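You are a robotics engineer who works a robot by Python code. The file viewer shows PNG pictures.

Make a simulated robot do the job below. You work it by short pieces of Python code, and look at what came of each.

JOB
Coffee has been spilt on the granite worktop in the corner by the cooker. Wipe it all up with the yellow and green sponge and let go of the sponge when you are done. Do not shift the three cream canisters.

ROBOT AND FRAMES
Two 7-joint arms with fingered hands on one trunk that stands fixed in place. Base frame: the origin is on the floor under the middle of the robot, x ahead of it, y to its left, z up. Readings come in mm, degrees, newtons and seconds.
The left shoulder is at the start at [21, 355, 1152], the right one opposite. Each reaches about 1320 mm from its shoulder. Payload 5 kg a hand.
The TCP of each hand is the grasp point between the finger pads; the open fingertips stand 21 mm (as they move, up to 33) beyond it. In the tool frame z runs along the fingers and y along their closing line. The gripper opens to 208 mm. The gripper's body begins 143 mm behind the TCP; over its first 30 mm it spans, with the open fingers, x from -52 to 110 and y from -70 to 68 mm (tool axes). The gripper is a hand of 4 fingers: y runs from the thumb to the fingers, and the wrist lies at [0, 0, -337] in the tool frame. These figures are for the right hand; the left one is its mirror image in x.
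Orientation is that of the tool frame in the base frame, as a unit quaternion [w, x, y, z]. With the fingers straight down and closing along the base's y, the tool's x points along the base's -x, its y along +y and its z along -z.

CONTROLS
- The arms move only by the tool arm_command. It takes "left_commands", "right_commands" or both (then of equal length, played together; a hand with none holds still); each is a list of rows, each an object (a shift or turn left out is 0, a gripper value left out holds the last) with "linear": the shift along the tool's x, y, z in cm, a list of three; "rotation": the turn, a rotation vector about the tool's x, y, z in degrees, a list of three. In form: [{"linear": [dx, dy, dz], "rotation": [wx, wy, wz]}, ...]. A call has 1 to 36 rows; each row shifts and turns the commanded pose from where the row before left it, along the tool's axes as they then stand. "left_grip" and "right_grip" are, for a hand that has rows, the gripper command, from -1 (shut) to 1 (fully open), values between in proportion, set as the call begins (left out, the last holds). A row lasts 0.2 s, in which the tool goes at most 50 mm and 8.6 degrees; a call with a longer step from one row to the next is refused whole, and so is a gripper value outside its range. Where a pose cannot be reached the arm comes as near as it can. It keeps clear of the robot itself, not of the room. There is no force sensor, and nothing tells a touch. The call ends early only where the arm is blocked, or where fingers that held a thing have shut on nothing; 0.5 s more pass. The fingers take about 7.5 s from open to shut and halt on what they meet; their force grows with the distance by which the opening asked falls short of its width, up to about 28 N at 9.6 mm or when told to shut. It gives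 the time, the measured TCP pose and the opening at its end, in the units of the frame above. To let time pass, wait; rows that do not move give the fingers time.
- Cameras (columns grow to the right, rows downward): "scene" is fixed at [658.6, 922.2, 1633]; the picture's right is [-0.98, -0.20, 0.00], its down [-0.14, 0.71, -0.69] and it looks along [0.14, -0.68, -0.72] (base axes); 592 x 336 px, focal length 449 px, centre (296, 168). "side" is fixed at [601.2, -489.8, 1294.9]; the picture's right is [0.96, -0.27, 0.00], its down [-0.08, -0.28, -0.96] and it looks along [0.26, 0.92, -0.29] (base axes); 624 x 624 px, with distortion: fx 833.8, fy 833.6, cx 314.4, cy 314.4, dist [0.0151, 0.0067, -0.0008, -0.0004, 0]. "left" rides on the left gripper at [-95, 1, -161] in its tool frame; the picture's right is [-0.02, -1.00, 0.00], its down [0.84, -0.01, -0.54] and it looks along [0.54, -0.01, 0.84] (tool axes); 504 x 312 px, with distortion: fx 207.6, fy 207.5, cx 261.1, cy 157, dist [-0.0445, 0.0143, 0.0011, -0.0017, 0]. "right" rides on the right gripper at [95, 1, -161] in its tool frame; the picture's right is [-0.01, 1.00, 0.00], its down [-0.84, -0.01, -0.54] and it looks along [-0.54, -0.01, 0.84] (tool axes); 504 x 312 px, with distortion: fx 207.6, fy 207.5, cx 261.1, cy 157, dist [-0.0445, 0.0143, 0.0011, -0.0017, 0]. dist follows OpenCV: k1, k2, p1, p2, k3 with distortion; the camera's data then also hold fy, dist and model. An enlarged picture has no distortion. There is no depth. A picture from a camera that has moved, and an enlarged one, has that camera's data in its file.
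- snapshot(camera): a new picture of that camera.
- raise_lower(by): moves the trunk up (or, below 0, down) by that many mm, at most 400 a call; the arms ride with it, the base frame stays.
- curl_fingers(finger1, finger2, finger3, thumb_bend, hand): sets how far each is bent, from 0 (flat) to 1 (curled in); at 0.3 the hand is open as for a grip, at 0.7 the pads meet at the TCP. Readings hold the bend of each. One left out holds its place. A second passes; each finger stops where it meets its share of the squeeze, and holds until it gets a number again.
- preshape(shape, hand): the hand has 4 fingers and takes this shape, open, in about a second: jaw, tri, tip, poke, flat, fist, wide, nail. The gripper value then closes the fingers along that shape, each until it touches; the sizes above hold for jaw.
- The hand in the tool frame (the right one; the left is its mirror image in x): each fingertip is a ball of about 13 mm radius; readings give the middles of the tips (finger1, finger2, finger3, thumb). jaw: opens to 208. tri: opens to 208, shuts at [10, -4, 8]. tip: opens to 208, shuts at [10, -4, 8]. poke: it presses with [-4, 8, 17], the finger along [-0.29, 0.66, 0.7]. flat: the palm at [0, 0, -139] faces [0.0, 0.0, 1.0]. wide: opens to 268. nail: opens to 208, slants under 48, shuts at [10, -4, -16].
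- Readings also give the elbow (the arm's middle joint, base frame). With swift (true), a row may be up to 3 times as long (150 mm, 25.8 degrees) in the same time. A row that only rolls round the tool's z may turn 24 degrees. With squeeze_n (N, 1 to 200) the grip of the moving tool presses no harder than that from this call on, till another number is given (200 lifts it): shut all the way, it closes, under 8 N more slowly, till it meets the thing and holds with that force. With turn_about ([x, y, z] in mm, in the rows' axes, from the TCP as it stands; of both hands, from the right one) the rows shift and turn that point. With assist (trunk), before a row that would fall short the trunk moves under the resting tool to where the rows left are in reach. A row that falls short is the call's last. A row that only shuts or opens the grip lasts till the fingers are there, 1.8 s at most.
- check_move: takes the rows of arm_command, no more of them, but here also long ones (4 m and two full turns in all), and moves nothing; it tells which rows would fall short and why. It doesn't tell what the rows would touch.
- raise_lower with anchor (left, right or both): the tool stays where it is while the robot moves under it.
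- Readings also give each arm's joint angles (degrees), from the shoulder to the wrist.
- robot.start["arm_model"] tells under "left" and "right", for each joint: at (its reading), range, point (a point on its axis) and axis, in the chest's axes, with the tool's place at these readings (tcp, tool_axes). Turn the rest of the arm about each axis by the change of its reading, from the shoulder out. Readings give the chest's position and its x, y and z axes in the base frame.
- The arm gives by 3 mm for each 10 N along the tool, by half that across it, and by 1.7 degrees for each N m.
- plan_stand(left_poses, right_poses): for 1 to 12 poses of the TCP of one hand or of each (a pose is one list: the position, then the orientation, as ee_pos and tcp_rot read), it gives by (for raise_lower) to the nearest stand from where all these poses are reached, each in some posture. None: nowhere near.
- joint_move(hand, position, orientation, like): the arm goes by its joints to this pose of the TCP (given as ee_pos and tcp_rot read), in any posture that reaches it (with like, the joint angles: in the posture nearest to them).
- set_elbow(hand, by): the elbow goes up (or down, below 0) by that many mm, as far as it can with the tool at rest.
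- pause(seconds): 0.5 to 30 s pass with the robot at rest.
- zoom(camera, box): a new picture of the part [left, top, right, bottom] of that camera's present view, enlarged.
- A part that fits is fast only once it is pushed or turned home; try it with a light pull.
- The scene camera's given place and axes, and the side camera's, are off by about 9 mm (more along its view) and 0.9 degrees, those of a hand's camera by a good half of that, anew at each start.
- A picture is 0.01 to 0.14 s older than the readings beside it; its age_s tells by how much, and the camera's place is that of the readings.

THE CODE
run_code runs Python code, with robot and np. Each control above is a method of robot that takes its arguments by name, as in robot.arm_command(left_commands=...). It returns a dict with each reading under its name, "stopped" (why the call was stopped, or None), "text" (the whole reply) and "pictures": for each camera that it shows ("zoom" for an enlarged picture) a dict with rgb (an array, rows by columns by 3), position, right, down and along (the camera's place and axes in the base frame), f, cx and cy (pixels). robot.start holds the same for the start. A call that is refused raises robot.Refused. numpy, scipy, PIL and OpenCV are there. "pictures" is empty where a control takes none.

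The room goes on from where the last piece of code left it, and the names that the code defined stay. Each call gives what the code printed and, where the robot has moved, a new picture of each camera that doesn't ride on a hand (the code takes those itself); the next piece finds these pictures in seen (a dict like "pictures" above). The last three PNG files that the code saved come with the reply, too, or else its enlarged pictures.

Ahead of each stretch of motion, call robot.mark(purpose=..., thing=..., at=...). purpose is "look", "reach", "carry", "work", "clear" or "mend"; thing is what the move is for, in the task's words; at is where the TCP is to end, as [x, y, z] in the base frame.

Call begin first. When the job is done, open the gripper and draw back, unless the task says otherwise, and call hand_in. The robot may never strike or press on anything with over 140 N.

Request:
begin()

```text
The code runs in /workdir/runs/start0.
time_s: 0.0
left_ee_pos: [507.7, 444.6, 1167.9]
left_tcp_rot: [0.0, -0.167, 0.986, 0.0]
left_opening: 207.7
left_shape: jaw
left_bend: [0.3, 0.3, 0.3, 0.3]
left_fingertips: [[-28.8, 116.8, 8.9], [28.9, 117.4, 8.2], [28.7, -117.2, 7.6], [-28.6, -116.7, 7.3]]
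left_joint angles: [-7.8, 136.8, 26.9, 112.3, -42.1, 84.0, -36.1]
left_elbow: [106.9, 693.4, 1525.0]
right_ee_pos: [572.3, -0.1, 1067.4]
right_tcp_rot: [0.0, -0.167, 0.986, 0.0]
right_opening: 207.8
right_shape: jaw
right_bend: [0.3, 0.3, 0.3, 0.3]
right_fingertips: [[29.2, 115.7, 9.1], [-28.9, 116.0, 9.2], [-29.8, -115.7, 8.7], [29.9, -117.0, 8.1]]
right_joint angles: [116.0, 16.0, -91.4, 97.6, -64.6, 92.4, 152.5]
right_elbow: [471.7, -460.1, 1367.8]
trunk travel left (down, up): [-530.0, 91.0]
chest position: [-0.3, -0.6, 1151.6]
chest axes: [[1.0, 0.0, -0.0025], [0.0, 1.0, 0.0], [0.0025, 0.0, 1.0]]
at 0 s; pictures: scene, side
```

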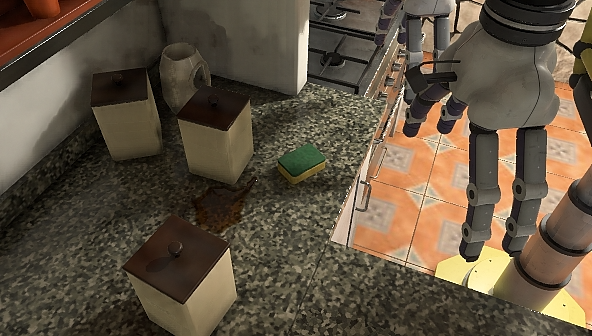

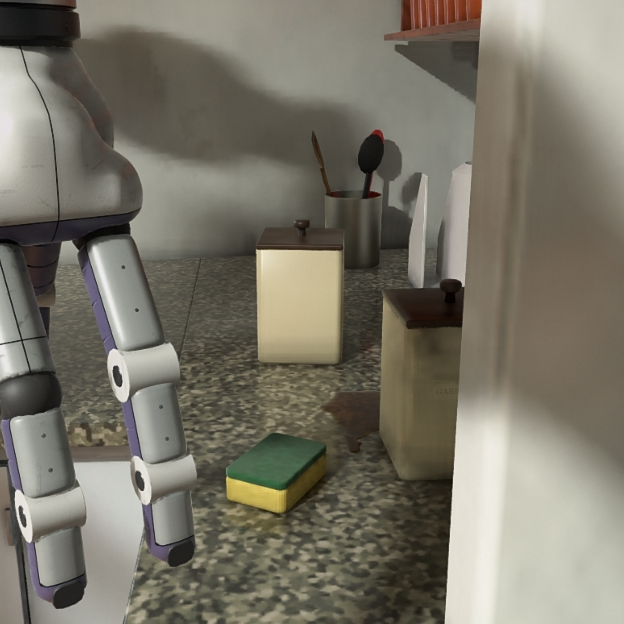

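```python
from PIL import Image
import json
print(robot.start.keys())
print(robot.start['arm_model'])
for k,v in robot.start['pictures'].items():
    print(k,{a:b for a,b in v.items() if a!='rgb'})
z1=robot.zoom(camera='scene',box=[150,120,350,260])
z2=robot.zoom(camera='side',box=[200,330,440,570])
s=robot.snapshot(camera='right')
for r in (z1,z2,s):
  for k,v in r['pictures'].items():
    print(k,v['rgb'].shape,{a:b for a,b in v.items() if a!='rgb'})
Image.fromarray(z1['pictures']['zoom']['rgb']).save('a.png')
Image.fromarray(z2['pictures']['zoom']['rgb']).save('b.png')
Image.fromarray(s['pictures']['right']['rgb']).resize((1008,624),Image.LANCZOS).save('c.png')
```

```text
dict_keys(['stopped', 'text', 'time_s', 'left_ee_pos', 'left_tcp_rot', 'left_opening', 'left_shape', 'left_bend', 'left_fingertips', 'left_joint angles', 'left_elbow', 'right_ee_pos', 'right_tcp_rot', 'right_opening', 'right_shape', 'right_bend', 'right_fingertips', 'right_joint angles', 'right_elbow', 'trunk travel left (down, up)', 'chest position', 'chest axes', 'pictures', 'arm_model'])
{'left': {'at': [-7.76, 136.85, 26.87, 112.33, -42.08, 83.98, -36.05], 'range': [[-66.0, 170.0], [-23.0, 147.0], [-147.0, 147.0], [2.0, 144.0], [-164.0, 164.0], [-115.0, 115.0], [-172.0, 172.0]], 'point': [[20.0, 268.6, 0.0], [20.0, 355.3, 0.0], [35.1, 459.9, 110.5], [104.6, 691.6, 375.3], [244.3, 625.4, 387.3], [506.2, 444.7, 354.4], [506.4, 444.7, 299.4]], 'axis': [[0.0, -1.0, 0.0], [0.9908, 0.0, -0.135], [-0.0985, -0.6839, -0.7229], [0.3655, 0.6508, -0.6655], [-0.8187, 0.5649, 0.1027], [0.5681, 0.823, 0.0014], [-0.0026, 0.0, 1.0]], 'slides': [False, False, False, False, False, False, False], 'tcp': [507.1, 444.7, 17.3], 'tool_axes': [[-0.9436, -0.3311, -0.0024], [-0.3311, 0.9436, -0.0009], [0.0026, 0.0, -1.0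]]}, 'right': {'at': [115.97, 16.03, -91.37, 97.58, -64.65, 92.42, 152.51], 'range': [[-66.0, 170.0], [-23.0, 147.0], [-147.0, 147.0], [2.0, 144.0], [-164.0, 164.0], [-115.0, 115.0], [-172.0, 172.0]], 'point': [[20.0, -268.6, 0.0], [20.0, -355.3, 0.0], [152.1, -397.5, 64.3], [470.0, -460.3, 218.1], [524.5, -316.9, 240.6], [570.1, -0.6, 254.3], [570.2, -0.6, 199.3]], 'axis': [[0.0, -1.0, 0.0], [0.4378, 0.0, -0.8991], [0.8641, -0.2762, 0.4208], [-0.4317, 0.0231, 0.9017], [0.1424, 0.9889, 0.0429], [-0.9898, 0.1427, -0.0027], [0.0028, 0.0002, -1.0]], 'slides': [False, False, False, False, False, False, False], 'tcp': [571.0, -0.5, -82.9], 'tool_axes': [[-0.9439, -0.3303, -0.0027], [-0.3303, 0.9439, -0.0007], [0.0028, 0.0002, -1.0]]}}
scene {'position': array([ 658.6,  922.2, 1633. ]), 'right': array([-0.9798, -0.1998,  0.    ]), 'down': array([-0.1447,  0.7098, -0.6894]), 'along': array([ 0.1377, -0.6755, -0.7244]), 'f': 449.1, 'cx': 296.0, 'cy': 168.0, 'age_s': 0.015}
right {'position': array([ 480.1,  -30.7, 1227.9]), 'right': array([-3.174e-01,  9.483e-01,  1.000e-04]), 'down': array([0.7985, 0.2672, 0.5394]), 'along': array([ 0.5115,  0.1714, -0.8421]), 'f': 207.6, 'cx': 261.1, 'cy': 157.0, 'fy': 207.5, 'dist': array([-0.0445,  0.0143,  0.0011, -0.0017,  0.    ]), 'model': 'radial', 'age_s': 0.033}
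left {'position': array([ 597.5,  476.4, 1328.3]), 'right': array([ 3.455e-01, -9.384e-01, -7.000e-04]), 'down': array([-0.791 , -0.2916,  0.5379]), 'along': array([-0.5049, -0.1853, -0.843 ]), 'f': 207.6, 'cx': 261.1, 'cy': 157.0, 'fy': 207.5, 'dist': array([-0.0445,  0.0143,  0.0011, -0.0017,  0.    ]), 'model': 'radial', 'age_s': 0.04}
side {'position': array([ 601.2, -489.8, 1294.9]), 'right': array([ 0.9618, -0.2736,  0.    ]), 'down': array([-0.0802, -0.2819, -0.9561]), 'along': array([ 0.2616,  0.9196, -0.2931]), 'f': 833.8, 'cx': 314.4, 'cy': 314.4, 'fy': 833.6, 'dist': array([ 0.0151,  0.0067, -0.0008, -0.0004,  0.    ]), 'model': 'radial', 'age_s': 0.031}
zoom (336, 592, 3) {'position': array([ 658.6,  922.2, 1633. ]), 'right': array([-0.9798, -0.1998,  0.    ]), 'down': array([-0.1447,  0.7098, -0.6894]), 'along': array([ 0.1377, -0.6755, -0.7244]), 'f': 1077.8, 'cx': 406.4, 'cy': 115.2, 'age_s': 0.015}
zoom (624, 624, 3) {'position': array([ 601.2, -489.8, 1294.9]), 'right': array([ 0.9618, -0.2736,  0.    ]), 'down': array([-0.0802, -0.2819, -0.9561]), 'along': array([ 0.2616,  0.9196, -0.2931]), 'f': 2168.5, 'cx': 297.3, 'cy': -40.6, 'age_s': 0.031}
right (312, 504, 3) {'position': array([ 480.1,  -30.7, 1227.9]), 'right': array([-3.174e-01,  9.483e-01,  1.000e-04]), 'down': array([0.7985, 0.2672, 0.5394]), 'along': array([ 0.5115,  0.1714, -0.8421]), 'f': 207.6, 'cx': 261.1, 'cy': 157.0, 'fy': 207.5, 'dist': array([-0.0445,  0.0143,  0.0011, -0.0017,  0.    ]), 'model': 'radial', 'age_s': 0.033}
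at 0 s; pictures: a.png, b.png, c.png
```

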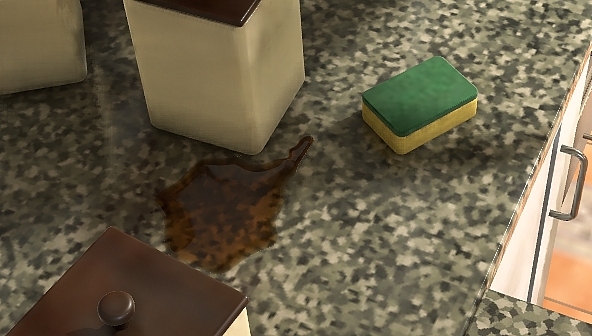

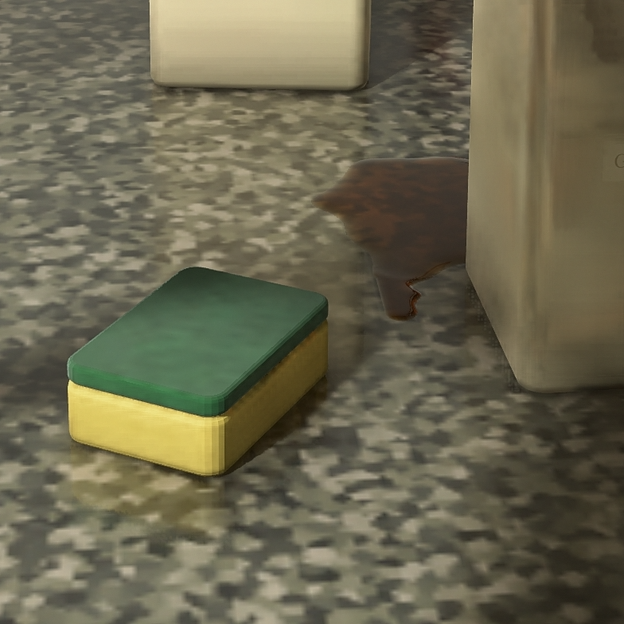

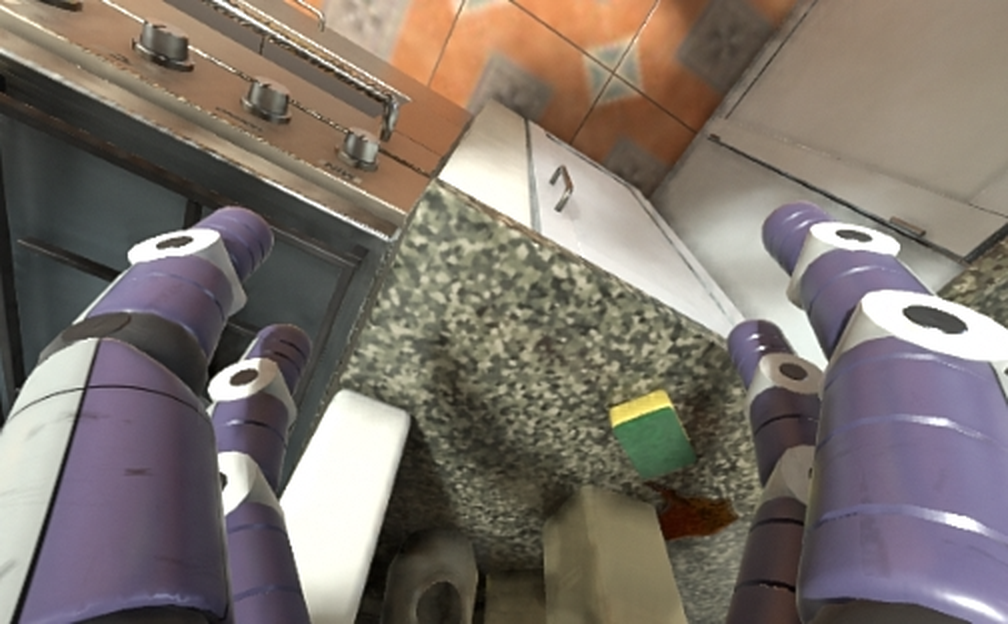

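```python
import cv2
from scipy.spatial.transform import Rotation as Rot
def ray(c,u,v):
    if 'dist' in c:
        K=np.array([[c['f'],0,c['cx']],[0,c['fy'],c['cy']],[0,0,1]])
        x,y=cv2.undistortPoints(np.array([[[u,v]]],float),K,np.array(c['dist']))[0,0]
    else:
        x=(u-c['cx'])/c['f'];y=(v-c['cy'])/c['f']
    d=c['right']*x+c['down']*y+c['along']
    return np.array(c['position'],float),d/np.linalg.norm(d)
def onz(c,u,v,z):
    p,d=ray(c,u,v);return p+d*(z-p[2])/d[2]
def tri(*obs):
    A=np.zeros((3,3));b=np.zeros(3);rs=[ray(*o) for o in obs]
    for p,d in rs:
        M=np.eye(3)-np.outer(d,d);A+=M;b+=M@p
    X=np.linalg.solve(A,b)
    return X.round(1),[round(float(np.linalg.norm(np.cross(X-p,d))),1) for p,d in rs]
def proj(c,P):
    P=np.atleast_2d(P)-c['position']
    x=P@c['right']/(P@c['along']);y=P@c['down']/(P@c['along'])
    if 'dist' in c:
        k1,k2,p1,p2,k3=c['dist'];r2=x*x+y*y;k=1+k1*r2+k2*r2*r2
        x,y=x*k+2*p1*x*y+p2*(r2+2*x*x),y*k+p1*(r2+2*y*y)+2*p2*x*y
    return np.c_[c['cx']+c['f']*x,c['cy']+c.get('fy',c['f'])*y]
def Z(cam,box,name=None,s=1):
    c=robot.zoom(camera=cam,box=box)['pictures']['zoom']
    if name:
        im=Image.fromarray(c['rgb']); im.resize((im.width*s,im.height*s),Image.LANCZOS).save(name)
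    return c
A1=z1['pictures']['zoom'];B1=z2['pictures']['zoom'];R0=s['pictures']['right']
A2=Z('scene',[253,136,352,192],'a.png',2)
R2=Z('right',[280,180,390,275],'b.png',2)
A3=Z('scene',[160,165,285,245],'c.png',2)
```

```text
at 0 s; pictures: a.png, b.png, c.png
```

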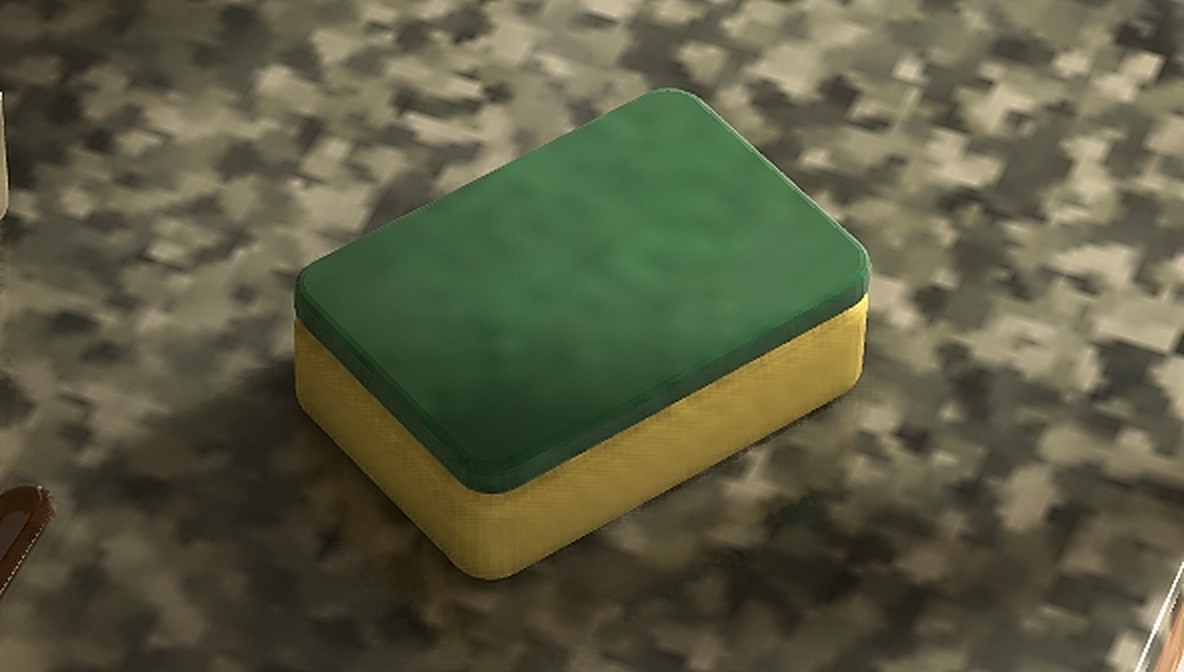

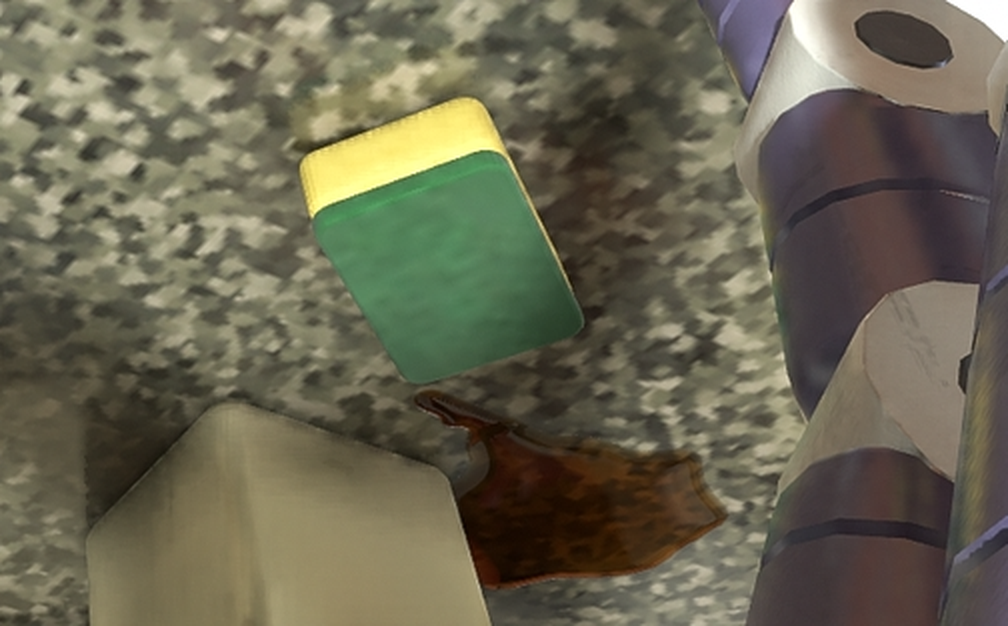

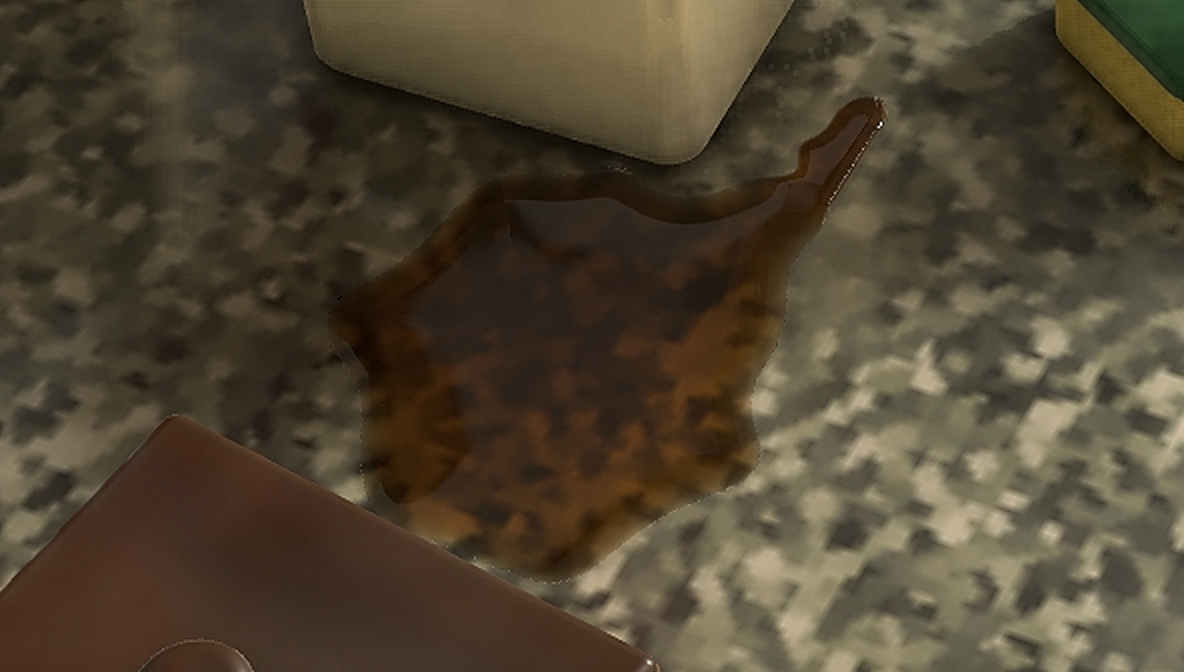

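```python
pts={'lowy':((672,78),(222,400),(312,227)),'highx':((288,275),(335,296),(406,390)),'highy':((490,470),(185,263),(588,330)),'lowx':((880,258),(60,364),(507,158))}
for k,(a,b,c) in pts.items():
    oa=(A2,a[0]/2,a[1]/2);ob=(B1,*b);oc=(R2,c[0]/2,c[1]/2)
    print(k,tri(oa,ob,oc),tri(oa,ob),tri(oa,oc))
print('tail',tri((A3,872/2,98/2),(B1,402,319),(R2,420/2,395/2)))
print('spike',tri((A3,758/2,472/2),(B1,314,203),(R2,695/2,455/2)))
A4=Z('scene',[70,40,290,200],'a.png',2)
A5=Z('scene',[80,200,300,336],'b.png',2)
B2=Z('side',[240,200,520,490],'c.png',2)
```

```text
lowy (array([772.6, 173.7, 923.2]), [7.4, 9.8, 3.8]) (array([771.6, 177.7, 923.5]), [8.3, 8.3]) (array([779.3, 172.6, 920.3]), [1.3, 1.3])
highx (array([834.6, 241.4, 925. ]), [5.5, 9.9, 5.9]) (array([832.7, 245.6, 924.3]), [7.3, 7.3]) (array([841.2, 240.7, 923.5]), [1.1, 1.1])
highy (array([785.5, 284.8, 926. ]), [7.4, 10.5, 3.6]) (array([784.1, 287.4, 925.8]), [8.8, 8.8]) (array([791.9, 284.8, 925. ]), [1.4, 1.4])
lowx (array([723.5, 216.6, 924. ]), [9.4, 10.9, 1.9]) (array([722.9, 218.2, 924.1]), [10.1, 10.1]) (array([730.2, 216.7, 922.5]), [3.3, 3.3])
tail (array([874.8, 276.6, 893.4]), [6.7, 10.6, 4.9])
spike (array([871.8, 401.9, 894.3]), [4.7, 9.1, 4.9])
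at 0 s; pictures: a.png, b.png, c.png
```

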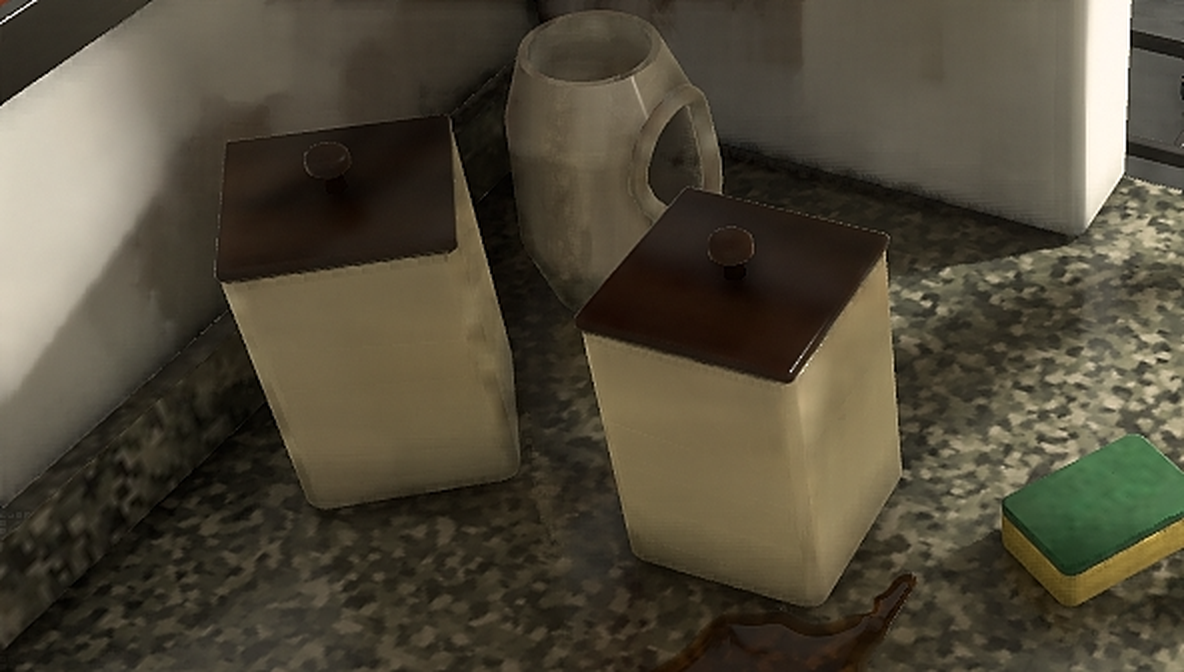

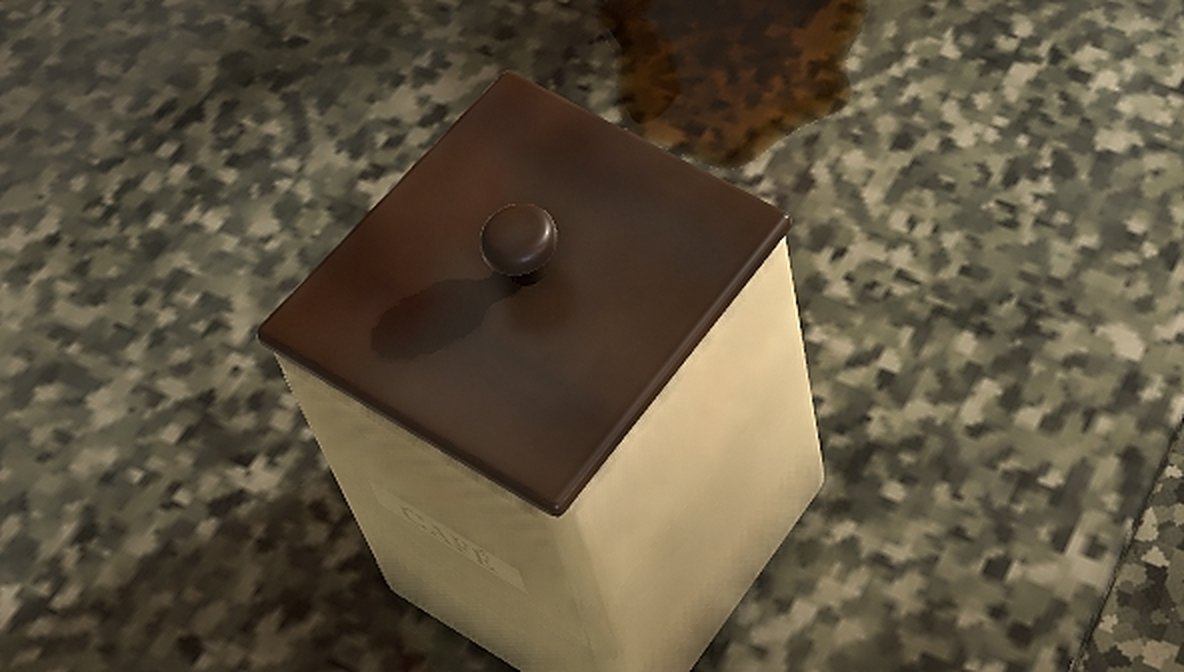

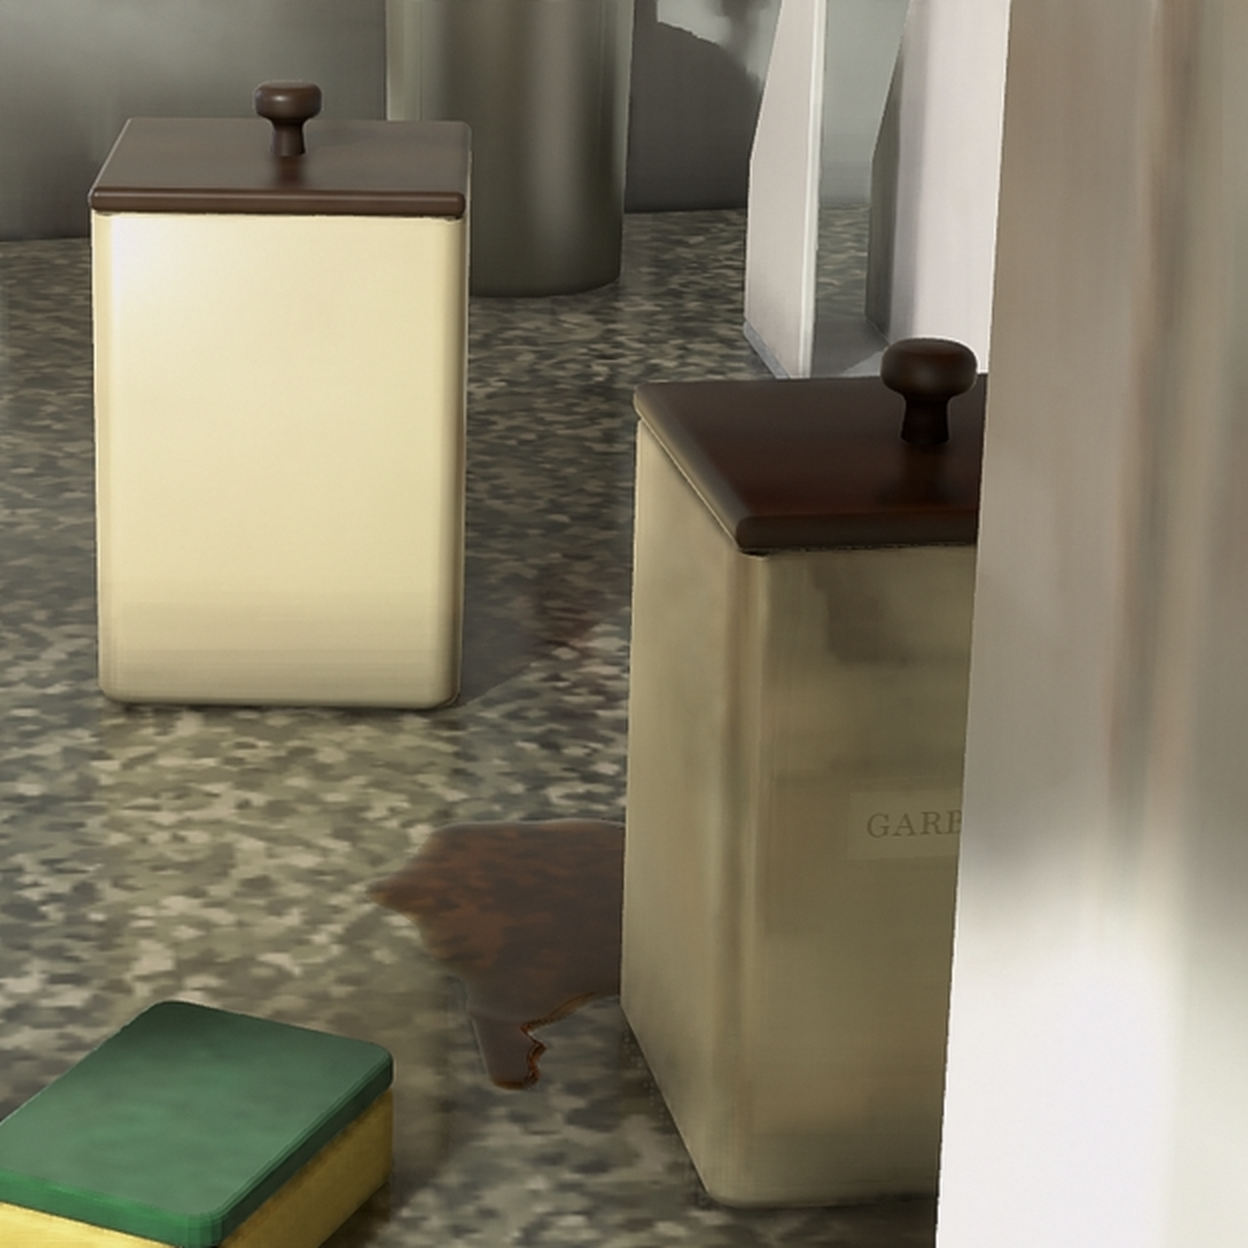

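```python
def ortho(c,z,x0=700,x1=1100,y0=130,y1=630,s=2):
    # image: up = +x, left = +y
    xs=x1-(np.arange(int((x1-x0)*s))+.5)/s; ys=y1-(np.arange(int((y1-y0)*s))+.5)/s
    X,Y=np.meshgrid(xs,ys,indexing='ij')
    P=np.c_[X.ravel(),Y.ravel(),np.full(X.size,z)]
    uv=proj(c,P).reshape(*X.shape,2).astype(np.float32)
    return cv2.remap(c['rgb'],uv[...,0],uv[...,1],cv2.INTER_LINEAR)
def grid(im,x0=700,x1=1100,y0=130,y1=630,s=2):
    im=im.copy()
    for x in range(int(np.ceil(x0/50)*50),x1+1,50):
        r=int((x1-x)*s);cv2.line(im,(0,r),(im.shape[1],r),(0,160,255),1);cv2.putText(im,str(x),(2,r-3),0,.45,(255,255,0),1)
    for y in range(int(np.ceil(y0/50)*50),y1+1,50):
        q=int((y1-y)*s);cv2.line(im,(q,0),(q,im.shape[0]),(0,160,255),1);cv2.putText(im,str(y),(q+2,14),0,.45,(255,255,0),1)
    return im
def gam(im,g=.7): return (255*(im/255.)**g).astype(np.uint8)
Image.fromarray(grid(gam(ortho(A1,893)))).save('a.png')
Image.fromarray(grid(gam(ortho(R2,893)))).save('b.png')
Image.fromarray(grid(gam(ortho(B1,893)))).save('c.png')
print('A lid near',tri((A4,792/2,374/2),(B2,636/2,386/2)),tri((A4,889/2,234/2),(B2,740/2,520/2)))
print('A knob',tri((A4,731/2,244/2),(B2,929/2,365/2)))
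print('C lid',tri((A5,792/2,214/2),(B2,90/2,193/2)),tri((A5,506/2,68/2),(B2,464/2,195/2)),tri((A5,258/2,330/2),(B2,470/2,122/2)),tri((A5,558/2,505/2),(B2,128/2,118/2)))
print('C knob',tri((A5,519/2,238/2),(B2,288/2,100/2)))
```

```text
A lid near (array([ 911.1,  317.6, 1061.1]), [4.8, 4.8]) (array([ 895.4,  208.7, 1060.8]), [5.2, 5.2])
A knob (array([ 959.7,  254.4, 1079.4]), [4.4, 4.4])
C lid (array([ 826.9,  566. , 1062.6]), [5.6, 5.6]) (array([ 934.7,  531.5, 1063.1]), [4.7, 4.7]) (array([ 969.4,  636.4, 1063.5]), [3.8, 3.8]) (array([ 861.7,  671.1, 1064.1]), [5.0, 5.0])
C knob (array([ 898.1,  601.8, 1081.1]), [4.6, 4.6])
at 0 s; pictures: a.png, b.png, c.png
```

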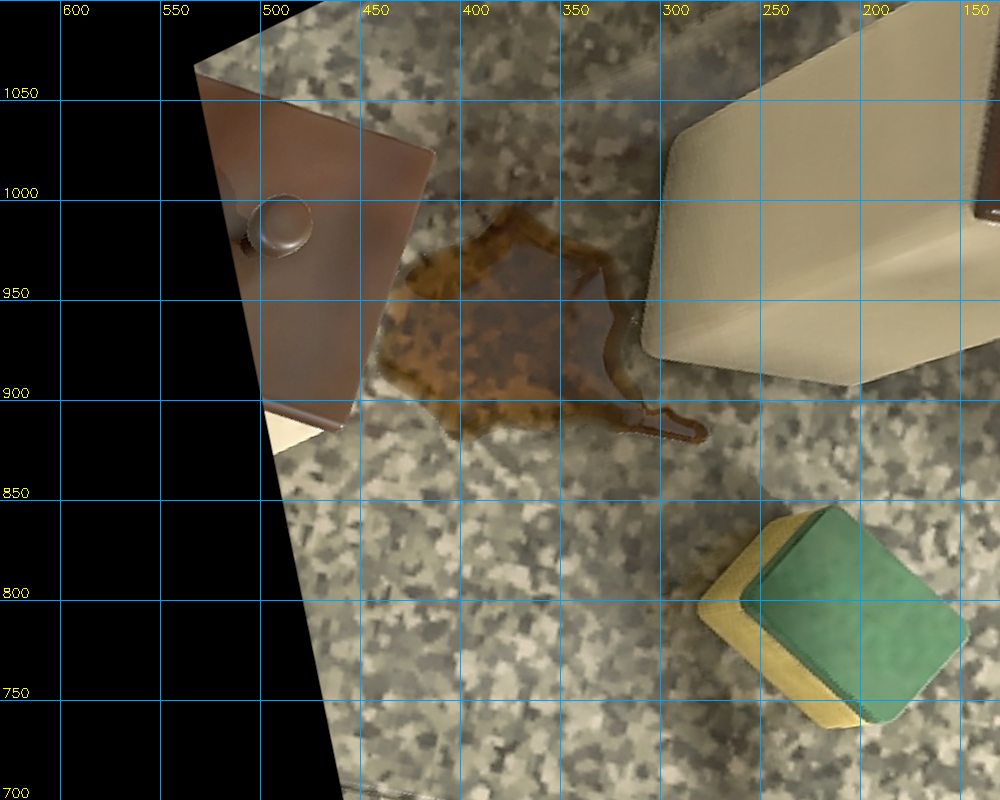

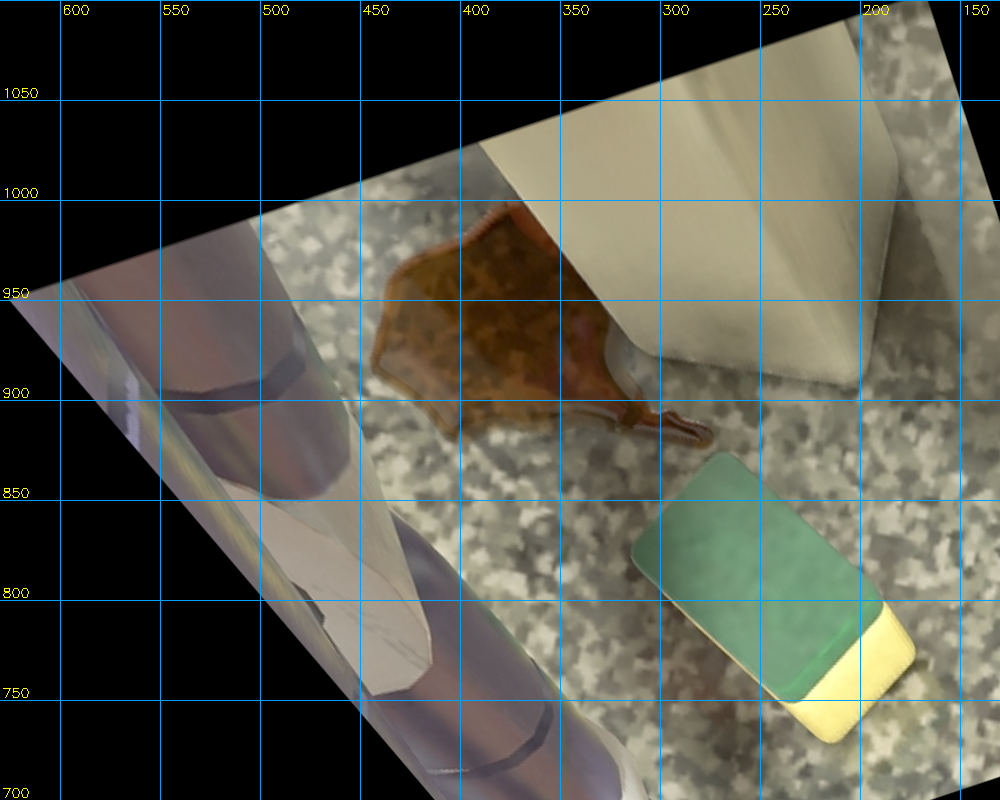

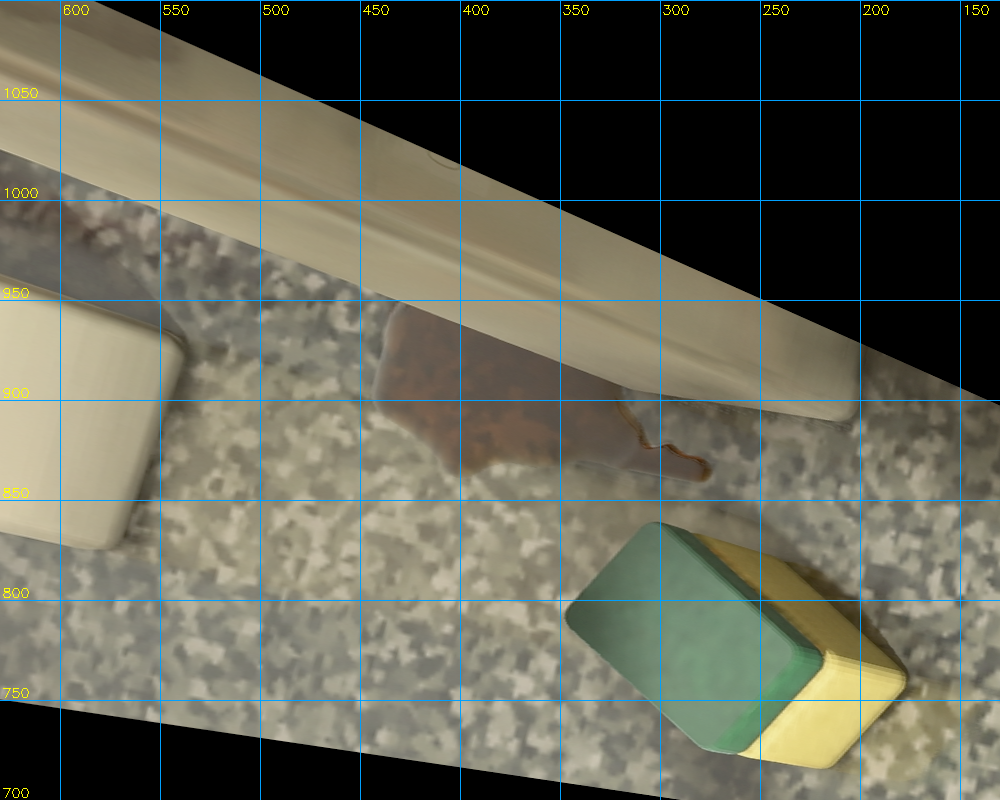

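```python
def q2R(q): return Rot.from_quat([q[1],q[2],q[3],q[0]])
def R2q(R):
    q=R.as_quat();return [float(q[3]),float(q[0]),float(q[1]),float(q[2])]
TILT=5.
def Rtool(th,tilt=TILT):
    t=np.radians(th);w=np.array([np.cos(t),np.sin(t),0]);a=np.radians(tilt)
    x=w*np.cos(a)+np.array([0,0,1])*np.sin(a);z=w*np.sin(a)-np.array([0,0,1])*np.cos(a)
    return Rot.from_matrix(np.c_[x,np.cross(z,x),z])
cmd_p=np.array(robot.start['left_ee_pos'],float);cmd_R=q2R(robot.start['left_tcp_rot'])
def rows_for(poses,p=None,R=None):
    p=cmd_p.copy() if p is None else p;R=cmd_R if R is None else R;rows=[]
    for P,Q in poses:
        rows.append({'linear':(R.inv().apply(np.array(P)-p)/10).tolist(),'rotation':(R.inv()*Q).as_rotvec(degrees=True).tolist()})
        p=np.array(P,float);R=Q
    return rows
key=[([790,235,990],Rtool(-132.4)),([790,235,934],Rtool(-132.4)),([840,400,945],Rtool(-98)),([975,410,932],Rtool(-98)),([980,362,932],Rtool(-98)),([920,370,932],Rtool(-98)),([855,310,932],Rtool(-20)),([790,235,940],Rtool(-132.4))]
print(robot.plan_stand(left_poses=[list(p)+R2q(R) for p,R in key])['text'])
print(robot.check_move(left_commands=rows_for(key))['text'])
S0=robot.start['pictures']['scene'];D0=robot.start['pictures']['side']
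for z in (1400,1450,1500): print(z,onz(S0,0,90,z),onz(S0,130,0,z))
print('wall foot',onz(A4,0,650/2,893),onz(A4,265/2,410/2,893),'pillar',onz(A4,1080/2,236/2,893))
L0=robot.start['pictures']['left']
Image.fromarray(L0['rgb']).resize((1008,624),Image.LANCZOS).save('a.png')
Z('scene',[400,60,592,280],'b.png',2);Z('side',[0,220,400,620],'c.png',1)
```

```text
by: None
left hand would fall short: row 1, 2, 3, 4, 5, 6, 7, 8 (row 1: joint 1, 2 at its end (1 is at the shoulder); short by 45.0 mm and 3.0 degrees; another posture of the arm reaches the last pose; with assist the robot looks for a place from which the rows are in reach)
left fingertips at the last pose, as now bent (base frame): [[723.0, 335.0, 930.0], [684.0, 292.0, 935.0], [857.0, 135.0, 935.0], [896.0, 178.0, 930.0]]
1400 [ 970.18934052  665.14466101 1400.        ] [ 935.29386413  489.0866791  1400.        ]
1450 [ 903.32467517  720.30675092 1450.        ] [ 875.91749844  582.02945183 1450.        ]
1500 [ 836.46000982  775.46884084 1500.        ] [ 816.54113275  674.97222455 1500.        ]
wall foot [1325.31699418  420.58718161  893.        ] [1281.41217905  226.40936695  893.        ] pillar [851.88980734 -28.55174426 893.        ]
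at 0 s; pictures: scene, side, a.png, b.png, c.png
```

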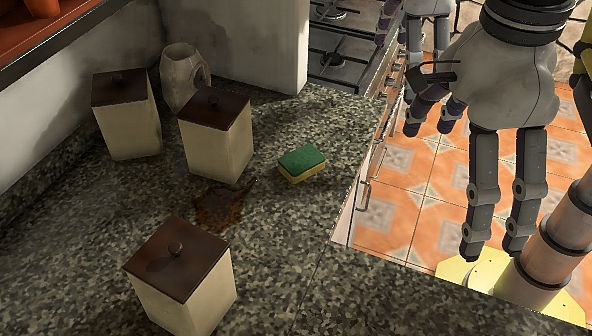

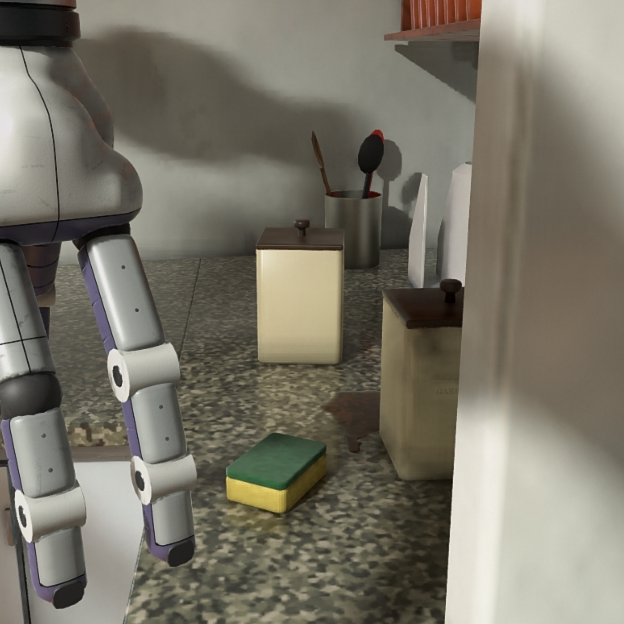

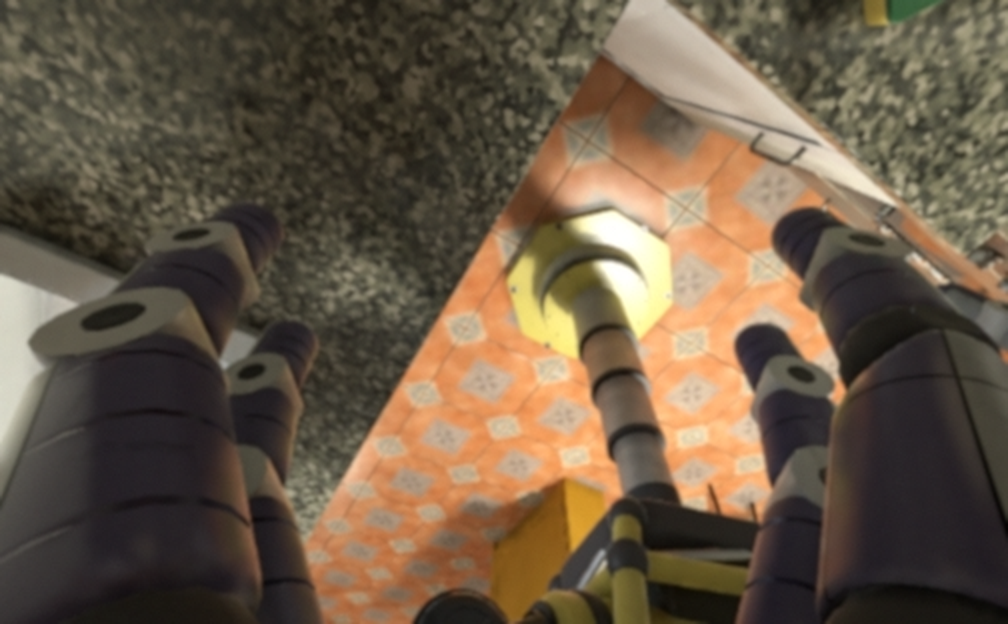

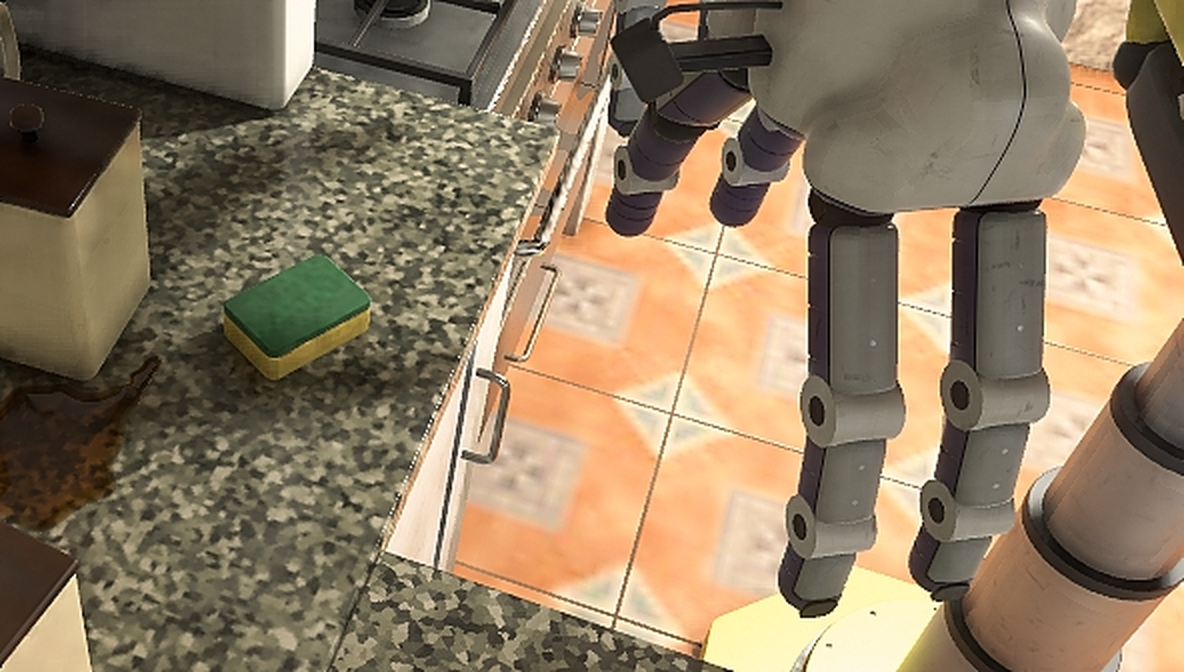

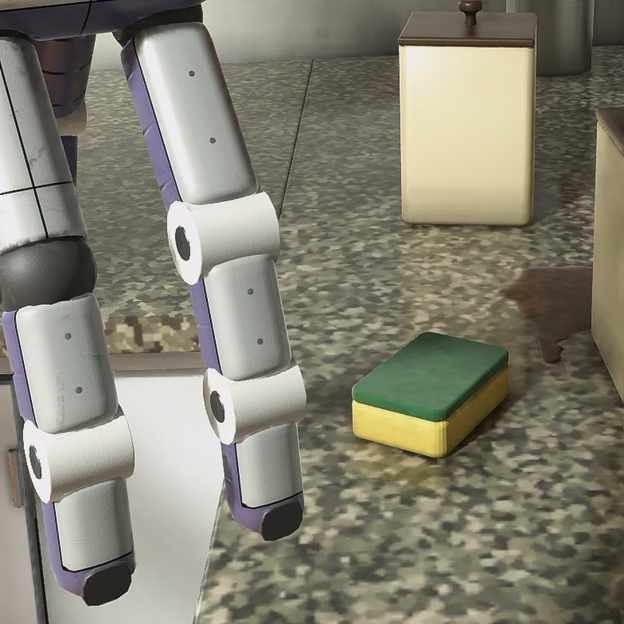

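```python
from scipy.optimize import least_squares
AM=robot.start['arm_model']
CH=np.array(robot.start['chest position']);CA=np.array(robot.start['chest axes']).T
def fk(q,h='left',dz=0,full=False):
    m=AM[h];R=np.eye(3);t=np.zeros(3);pts=[]
    for i in range(7):
        a=np.array(m['axis'][i]);a=a/np.linalg.norm(a);p=np.array(m['point'][i])
        pts.append(R@p+t)
        Ri=Rot.from_rotvec(a*np.radians(q[i]-m['at'][i])).as_matrix()
        t=t+R@(p-Ri@p);R=R@Ri
    P=CA@(R@np.array(m['tcp'])+t)+CH+[0,0,dz];Q=Rot.from_matrix(CA@R@np.array(m['tool_axes']).T)
    if full: return P,Q,np.array(pts)@CA.T+CH+[0,0,dz]
    return P,Q
def ik(P,Q,q0,h='left',dz=0,w=.002):
    lo,hi=np.array(AM[h]['range']).T
    def f(q):
        p,R=fk(q,h,dz);return np.r_[p-P,5*(R.inv()*Q).as_rotvec(degrees=True),w*(q-q0)]
    r=least_squares(f,np.clip(q0,lo+1.1,hi-1.1),bounds=(lo+1,hi-1),max_nfev=60)
    return r.x,np.linalg.norm(r.fun[:6])
q0=np.array(AM['left']['at'])
print(fk(q0,full=True))
for j4 in (2,10,15,20,25,30,40):
    q=q0.copy();q[3]=j4;_,_,pp=fk(q,full=True);print(j4,np.linalg.norm(pp[5]-pp[1]).round(1))
rng=np.random.default_rng(0);lo,hi=np.array(AM['left']['range']).T
for i in range(25):
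    q,e=ik(np.array([790,235,990]),Rtool(-132.4),rng.uniform(lo,hi))
    if e<1: print(q.round(0),fk(q,full=True)[2][3].round(0))
for p,R in key: print(p,robot.plan_stand(left_poses=[list(p)+R2q(R)])['text'])
```

```text
(array([ 506.84325,  444.1    , 1167.63225]), Rotation.from_matrix(array([[-9.43596120e-01, -3.31098711e-01,  8.13039696e-05],
                            [-3.31098714e-01,  9.43596122e-01, -2.72997389e-05],
                            [-6.76792020e-05, -5.26795675e-05, -9.99999996e-01]])), array([[  19.7    ,  268.     , 1151.55   ],
       [  19.7    ,  354.7    , 1151.55   ],
       [  35.07625,  459.3    , 1262.01225],
       [ 105.23825,  691.     , 1526.6385 ],
       [ 244.96825,  624.8    , 1538.28925],
       [ 506.786  ,  444.1    , 1504.7345 ],
       [ 506.8485 ,  444.1    , 1449.734  ]]))
2 981.2
10 982.8
15 981.4
20 978.1
25 972.9
30 965.9
40 946.5
[ 131.   17. -142.   77.  -36.   72.  -12.] [ 414.  480. 1452.]
[ 91.  28. -70.  77. -89. 109.   8.] [ 486.  562. 1169.]
[ 124.   23. -128.   77.  -48.   78.   -4.] [ 430.  526. 1403.]
[790, 235, 990] by: 0.0
[790, 235, 934] by: 0.0
[840, 400, 945] by: 0.0
[975, 410, 932] by: None
[980, 362, 932] by: None
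[920, 370, 932] by: 0.0
[855, 310, 932] by: 0.0
[790, 235, 940] by: 0.0
at 0 s; pictures: scene, side
```

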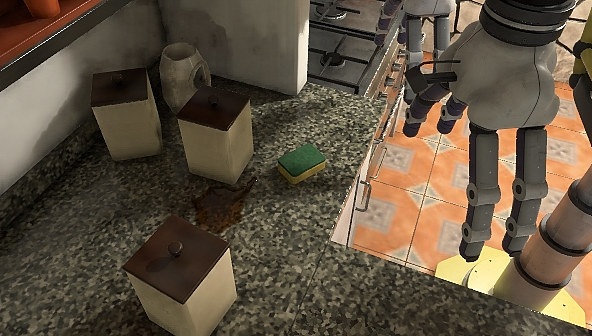

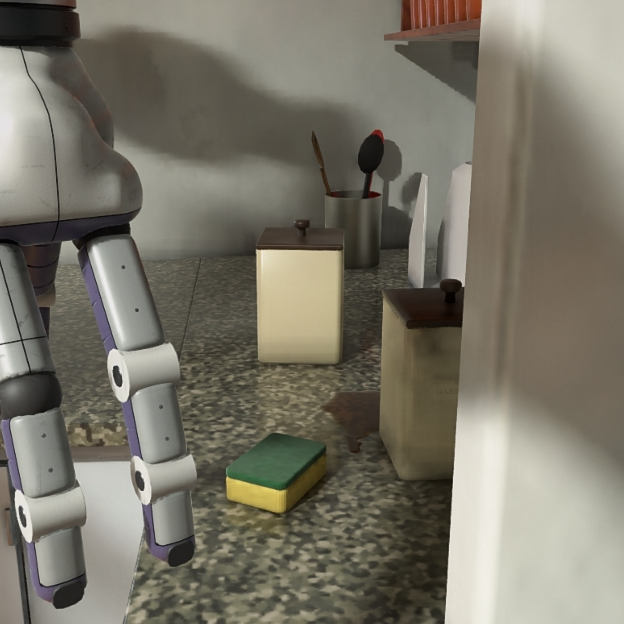

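```python
for th,y in ((-98,362),(-98,400),(-70,385),(-40,400),(-10,400)):
    print(th,y,[(x,robot.plan_stand(left_poses=[[x,y,932]+R2q(Rtool(th))])['by']) for x in (940,950,960,970,980,990)])
# postures at the pre-grasp, and the tool's path on a joint-linear way there
PG=np.array([790,235,990.])
for seed in ([131,17,-142,77,-36,72,-12],[124,23,-128,77,-48,78,-4],[110,30,-100,77,-70,92,0],[91,28,-70,77,-89,109,8],[-49,146,38,77,-36,72,-12],[-65,146,70,77,-60,85,0]):
    q,e=ik(PG,Rtool(-132.4),np.array(seed,float));print(q.round(0),round(e,1),fk(q,full=True)[2][3].round(0))
    print([fk(q0+(q-q0)*t)[0].round(0).tolist() for t in np.linspace(0,1,7)])
# self-motion at the start pose
P0,Q0=fk(q0);q=q0.copy()
for i in range(16):
    qq=q.copy();qq[1]-=14;qq[2]-=10;qq[0]+=10
    q,e=ik(P0,Q0,qq);print(q.round(0),round(e,1),fk(q,full=True)[2][3].round(0))
```

```text
-98 362 [(940, 0.0), (950, None), (960, None), (970, None), (980, None), (990, None)]
-98 400 [(940, 0.0), (950, None), (960, None), (970, None), (980, None), (990, None)]
-70 385 [(940, 0.0), (950, 0.0), (960, None), (970, None), (980, None), (990, None)]
-40 400 [(940, 0.0), (950, 0.0), (960, 0.0), (970, None), (980, None), (990, None)]
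-10 400 [(940, 0.0), (950, 0.0), (960, 0.0), (970, 0.0), (980, None), (990, None)]
[ 131.   17. -142.   77.  -36.   72.  -12.] 0.0 [ 414.  480. 1452.]
[[507.0, 444.0, 1168.0], [506.0, 599.0, 1145.0], [548.0, 605.0, 1043.0], [627.0, 464.0, 964.0], [676.0, 275.0, 933.0], [706.0, 176.0, 920.0], [790.0, 235.0, 990.0]]
[ 124.   23. -128.   77.  -48.   78.   -4.] 0.0 [ 430.  526. 1403.]
[[507.0, 444.0, 1168.0], [507.0, 605.0, 1154.0], [542.0, 634.0, 1055.0], [622.0, 522.0, 968.0], [686.0, 347.0, 935.0], [725.0, 226.0, 932.0], [790.0, 235.0, 990.0]]
[ 109.   29. -101.   77.  -69.   92.    4.] 0.0 [ 460.  572. 1294.]
[[507.0, 444.0, 1168.0], [508.0, 610.0, 1165.0], [531.0, 672.0, 1075.0], [603.0, 607.0, 978.0], [685.0, 459.0, 933.0], [742.0, 312.0, 939.0], [790.0, 235.0, 990.0]]
[ 91.  28. -70.  77. -89. 109.   8.] 0.0 [ 486.  563. 1170.]
[[507.0, 444.0, 1168.0], [510.0, 613.0, 1172.0], [524.0, 696.0, 1089.0], [585.0, 666.0, 986.0], [673.0, 543.0, 927.0], [746.0, 381.0, 932.0], [790.0, 235.0, 990.0]]
[-65. 146.  71.  85. -65.  83.   4.] 32.5 [ 426.  611. 1327.]
[[507.0, 444.0, 1168.0], [562.0, 421.0, 1156.0], [614.0, 391.0, 1136.0], [662.0, 357.0, 1109.0], [705.0, 320.0, 1076.0], [743.0, 284.0, 1036.0], [774.0, 249.0, 990.0]]
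[-65. 146.  71.  85. -65.  83.   4.] 32.5 [ 426.  611. 1327.]
[[507.0, 444.0, 1168.0], [562.0, 421.0, 1156.0], [614.0, 391.0, 1136.0], [662.0, 357.0, 1109.0], [705.0, 320.0, 1076.0], [743.0, 284.0, 1036.0], [774.0, 249.0, 990.0]]
[-11. 133.  32. 112. -45.  87. -33.] 0.0 [ 120.  714. 1501.]
[-12. 132.  35. 112. -46.  89. -31.] 0.0 [ 125.  722. 1491.]
[-14. 130.  38. 112. -48.  90. -30.] 0.0 [ 134.  733. 1476.]
[-16. 129.  40. 112. -49.  92. -29.] 0.0 [ 140.  738. 1467.]
[-17. 128.  42. 112. -49.  92. -28.] 0.0 [ 143.  742. 1461.]
[-17. 128.  43. 112. -50.  93. -28.] 0.0 [ 145.  744. 1458.]
[-17. 128.  41. 112. -49.  92. -28.] 0.0 [ 142.  741. 1463.]
[-17. 128.  42. 112. -49.  92. -28.] 0.0 [ 143.  742. 1461.]
[-17. 128.  43. 112. -50.  93. -28.] 0.0 [ 145.  744. 1458.]
[-17. 128.  42. 112. -49.  92. -28.] 0.0 [ 144.  742. 1460.]
[-17. 127.  43. 112. -50.  93. -28.] 0.0 [ 145.  744. 1458.]
[-17. 128.  42. 112. -49.  93. -28.] 0.0 [ 144.  743. 1460.]
[-18. 127.  43. 112. -50.  93. -27.] 0.0 [ 146.  744. 1457.]
[-18. 127.  43. 112. -50.  93. -27.] 0.0 [ 146.  744. 1457.]
[-18. 127.  43. 112. -50.  93. -27.] 0.0 [ 146.  745. 1457.]
[-18. 127.  43. 112. -50.  93. -27.] 0.0 [ 146.  745. 1457.]
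at 0 s; pictures: scene, side
```

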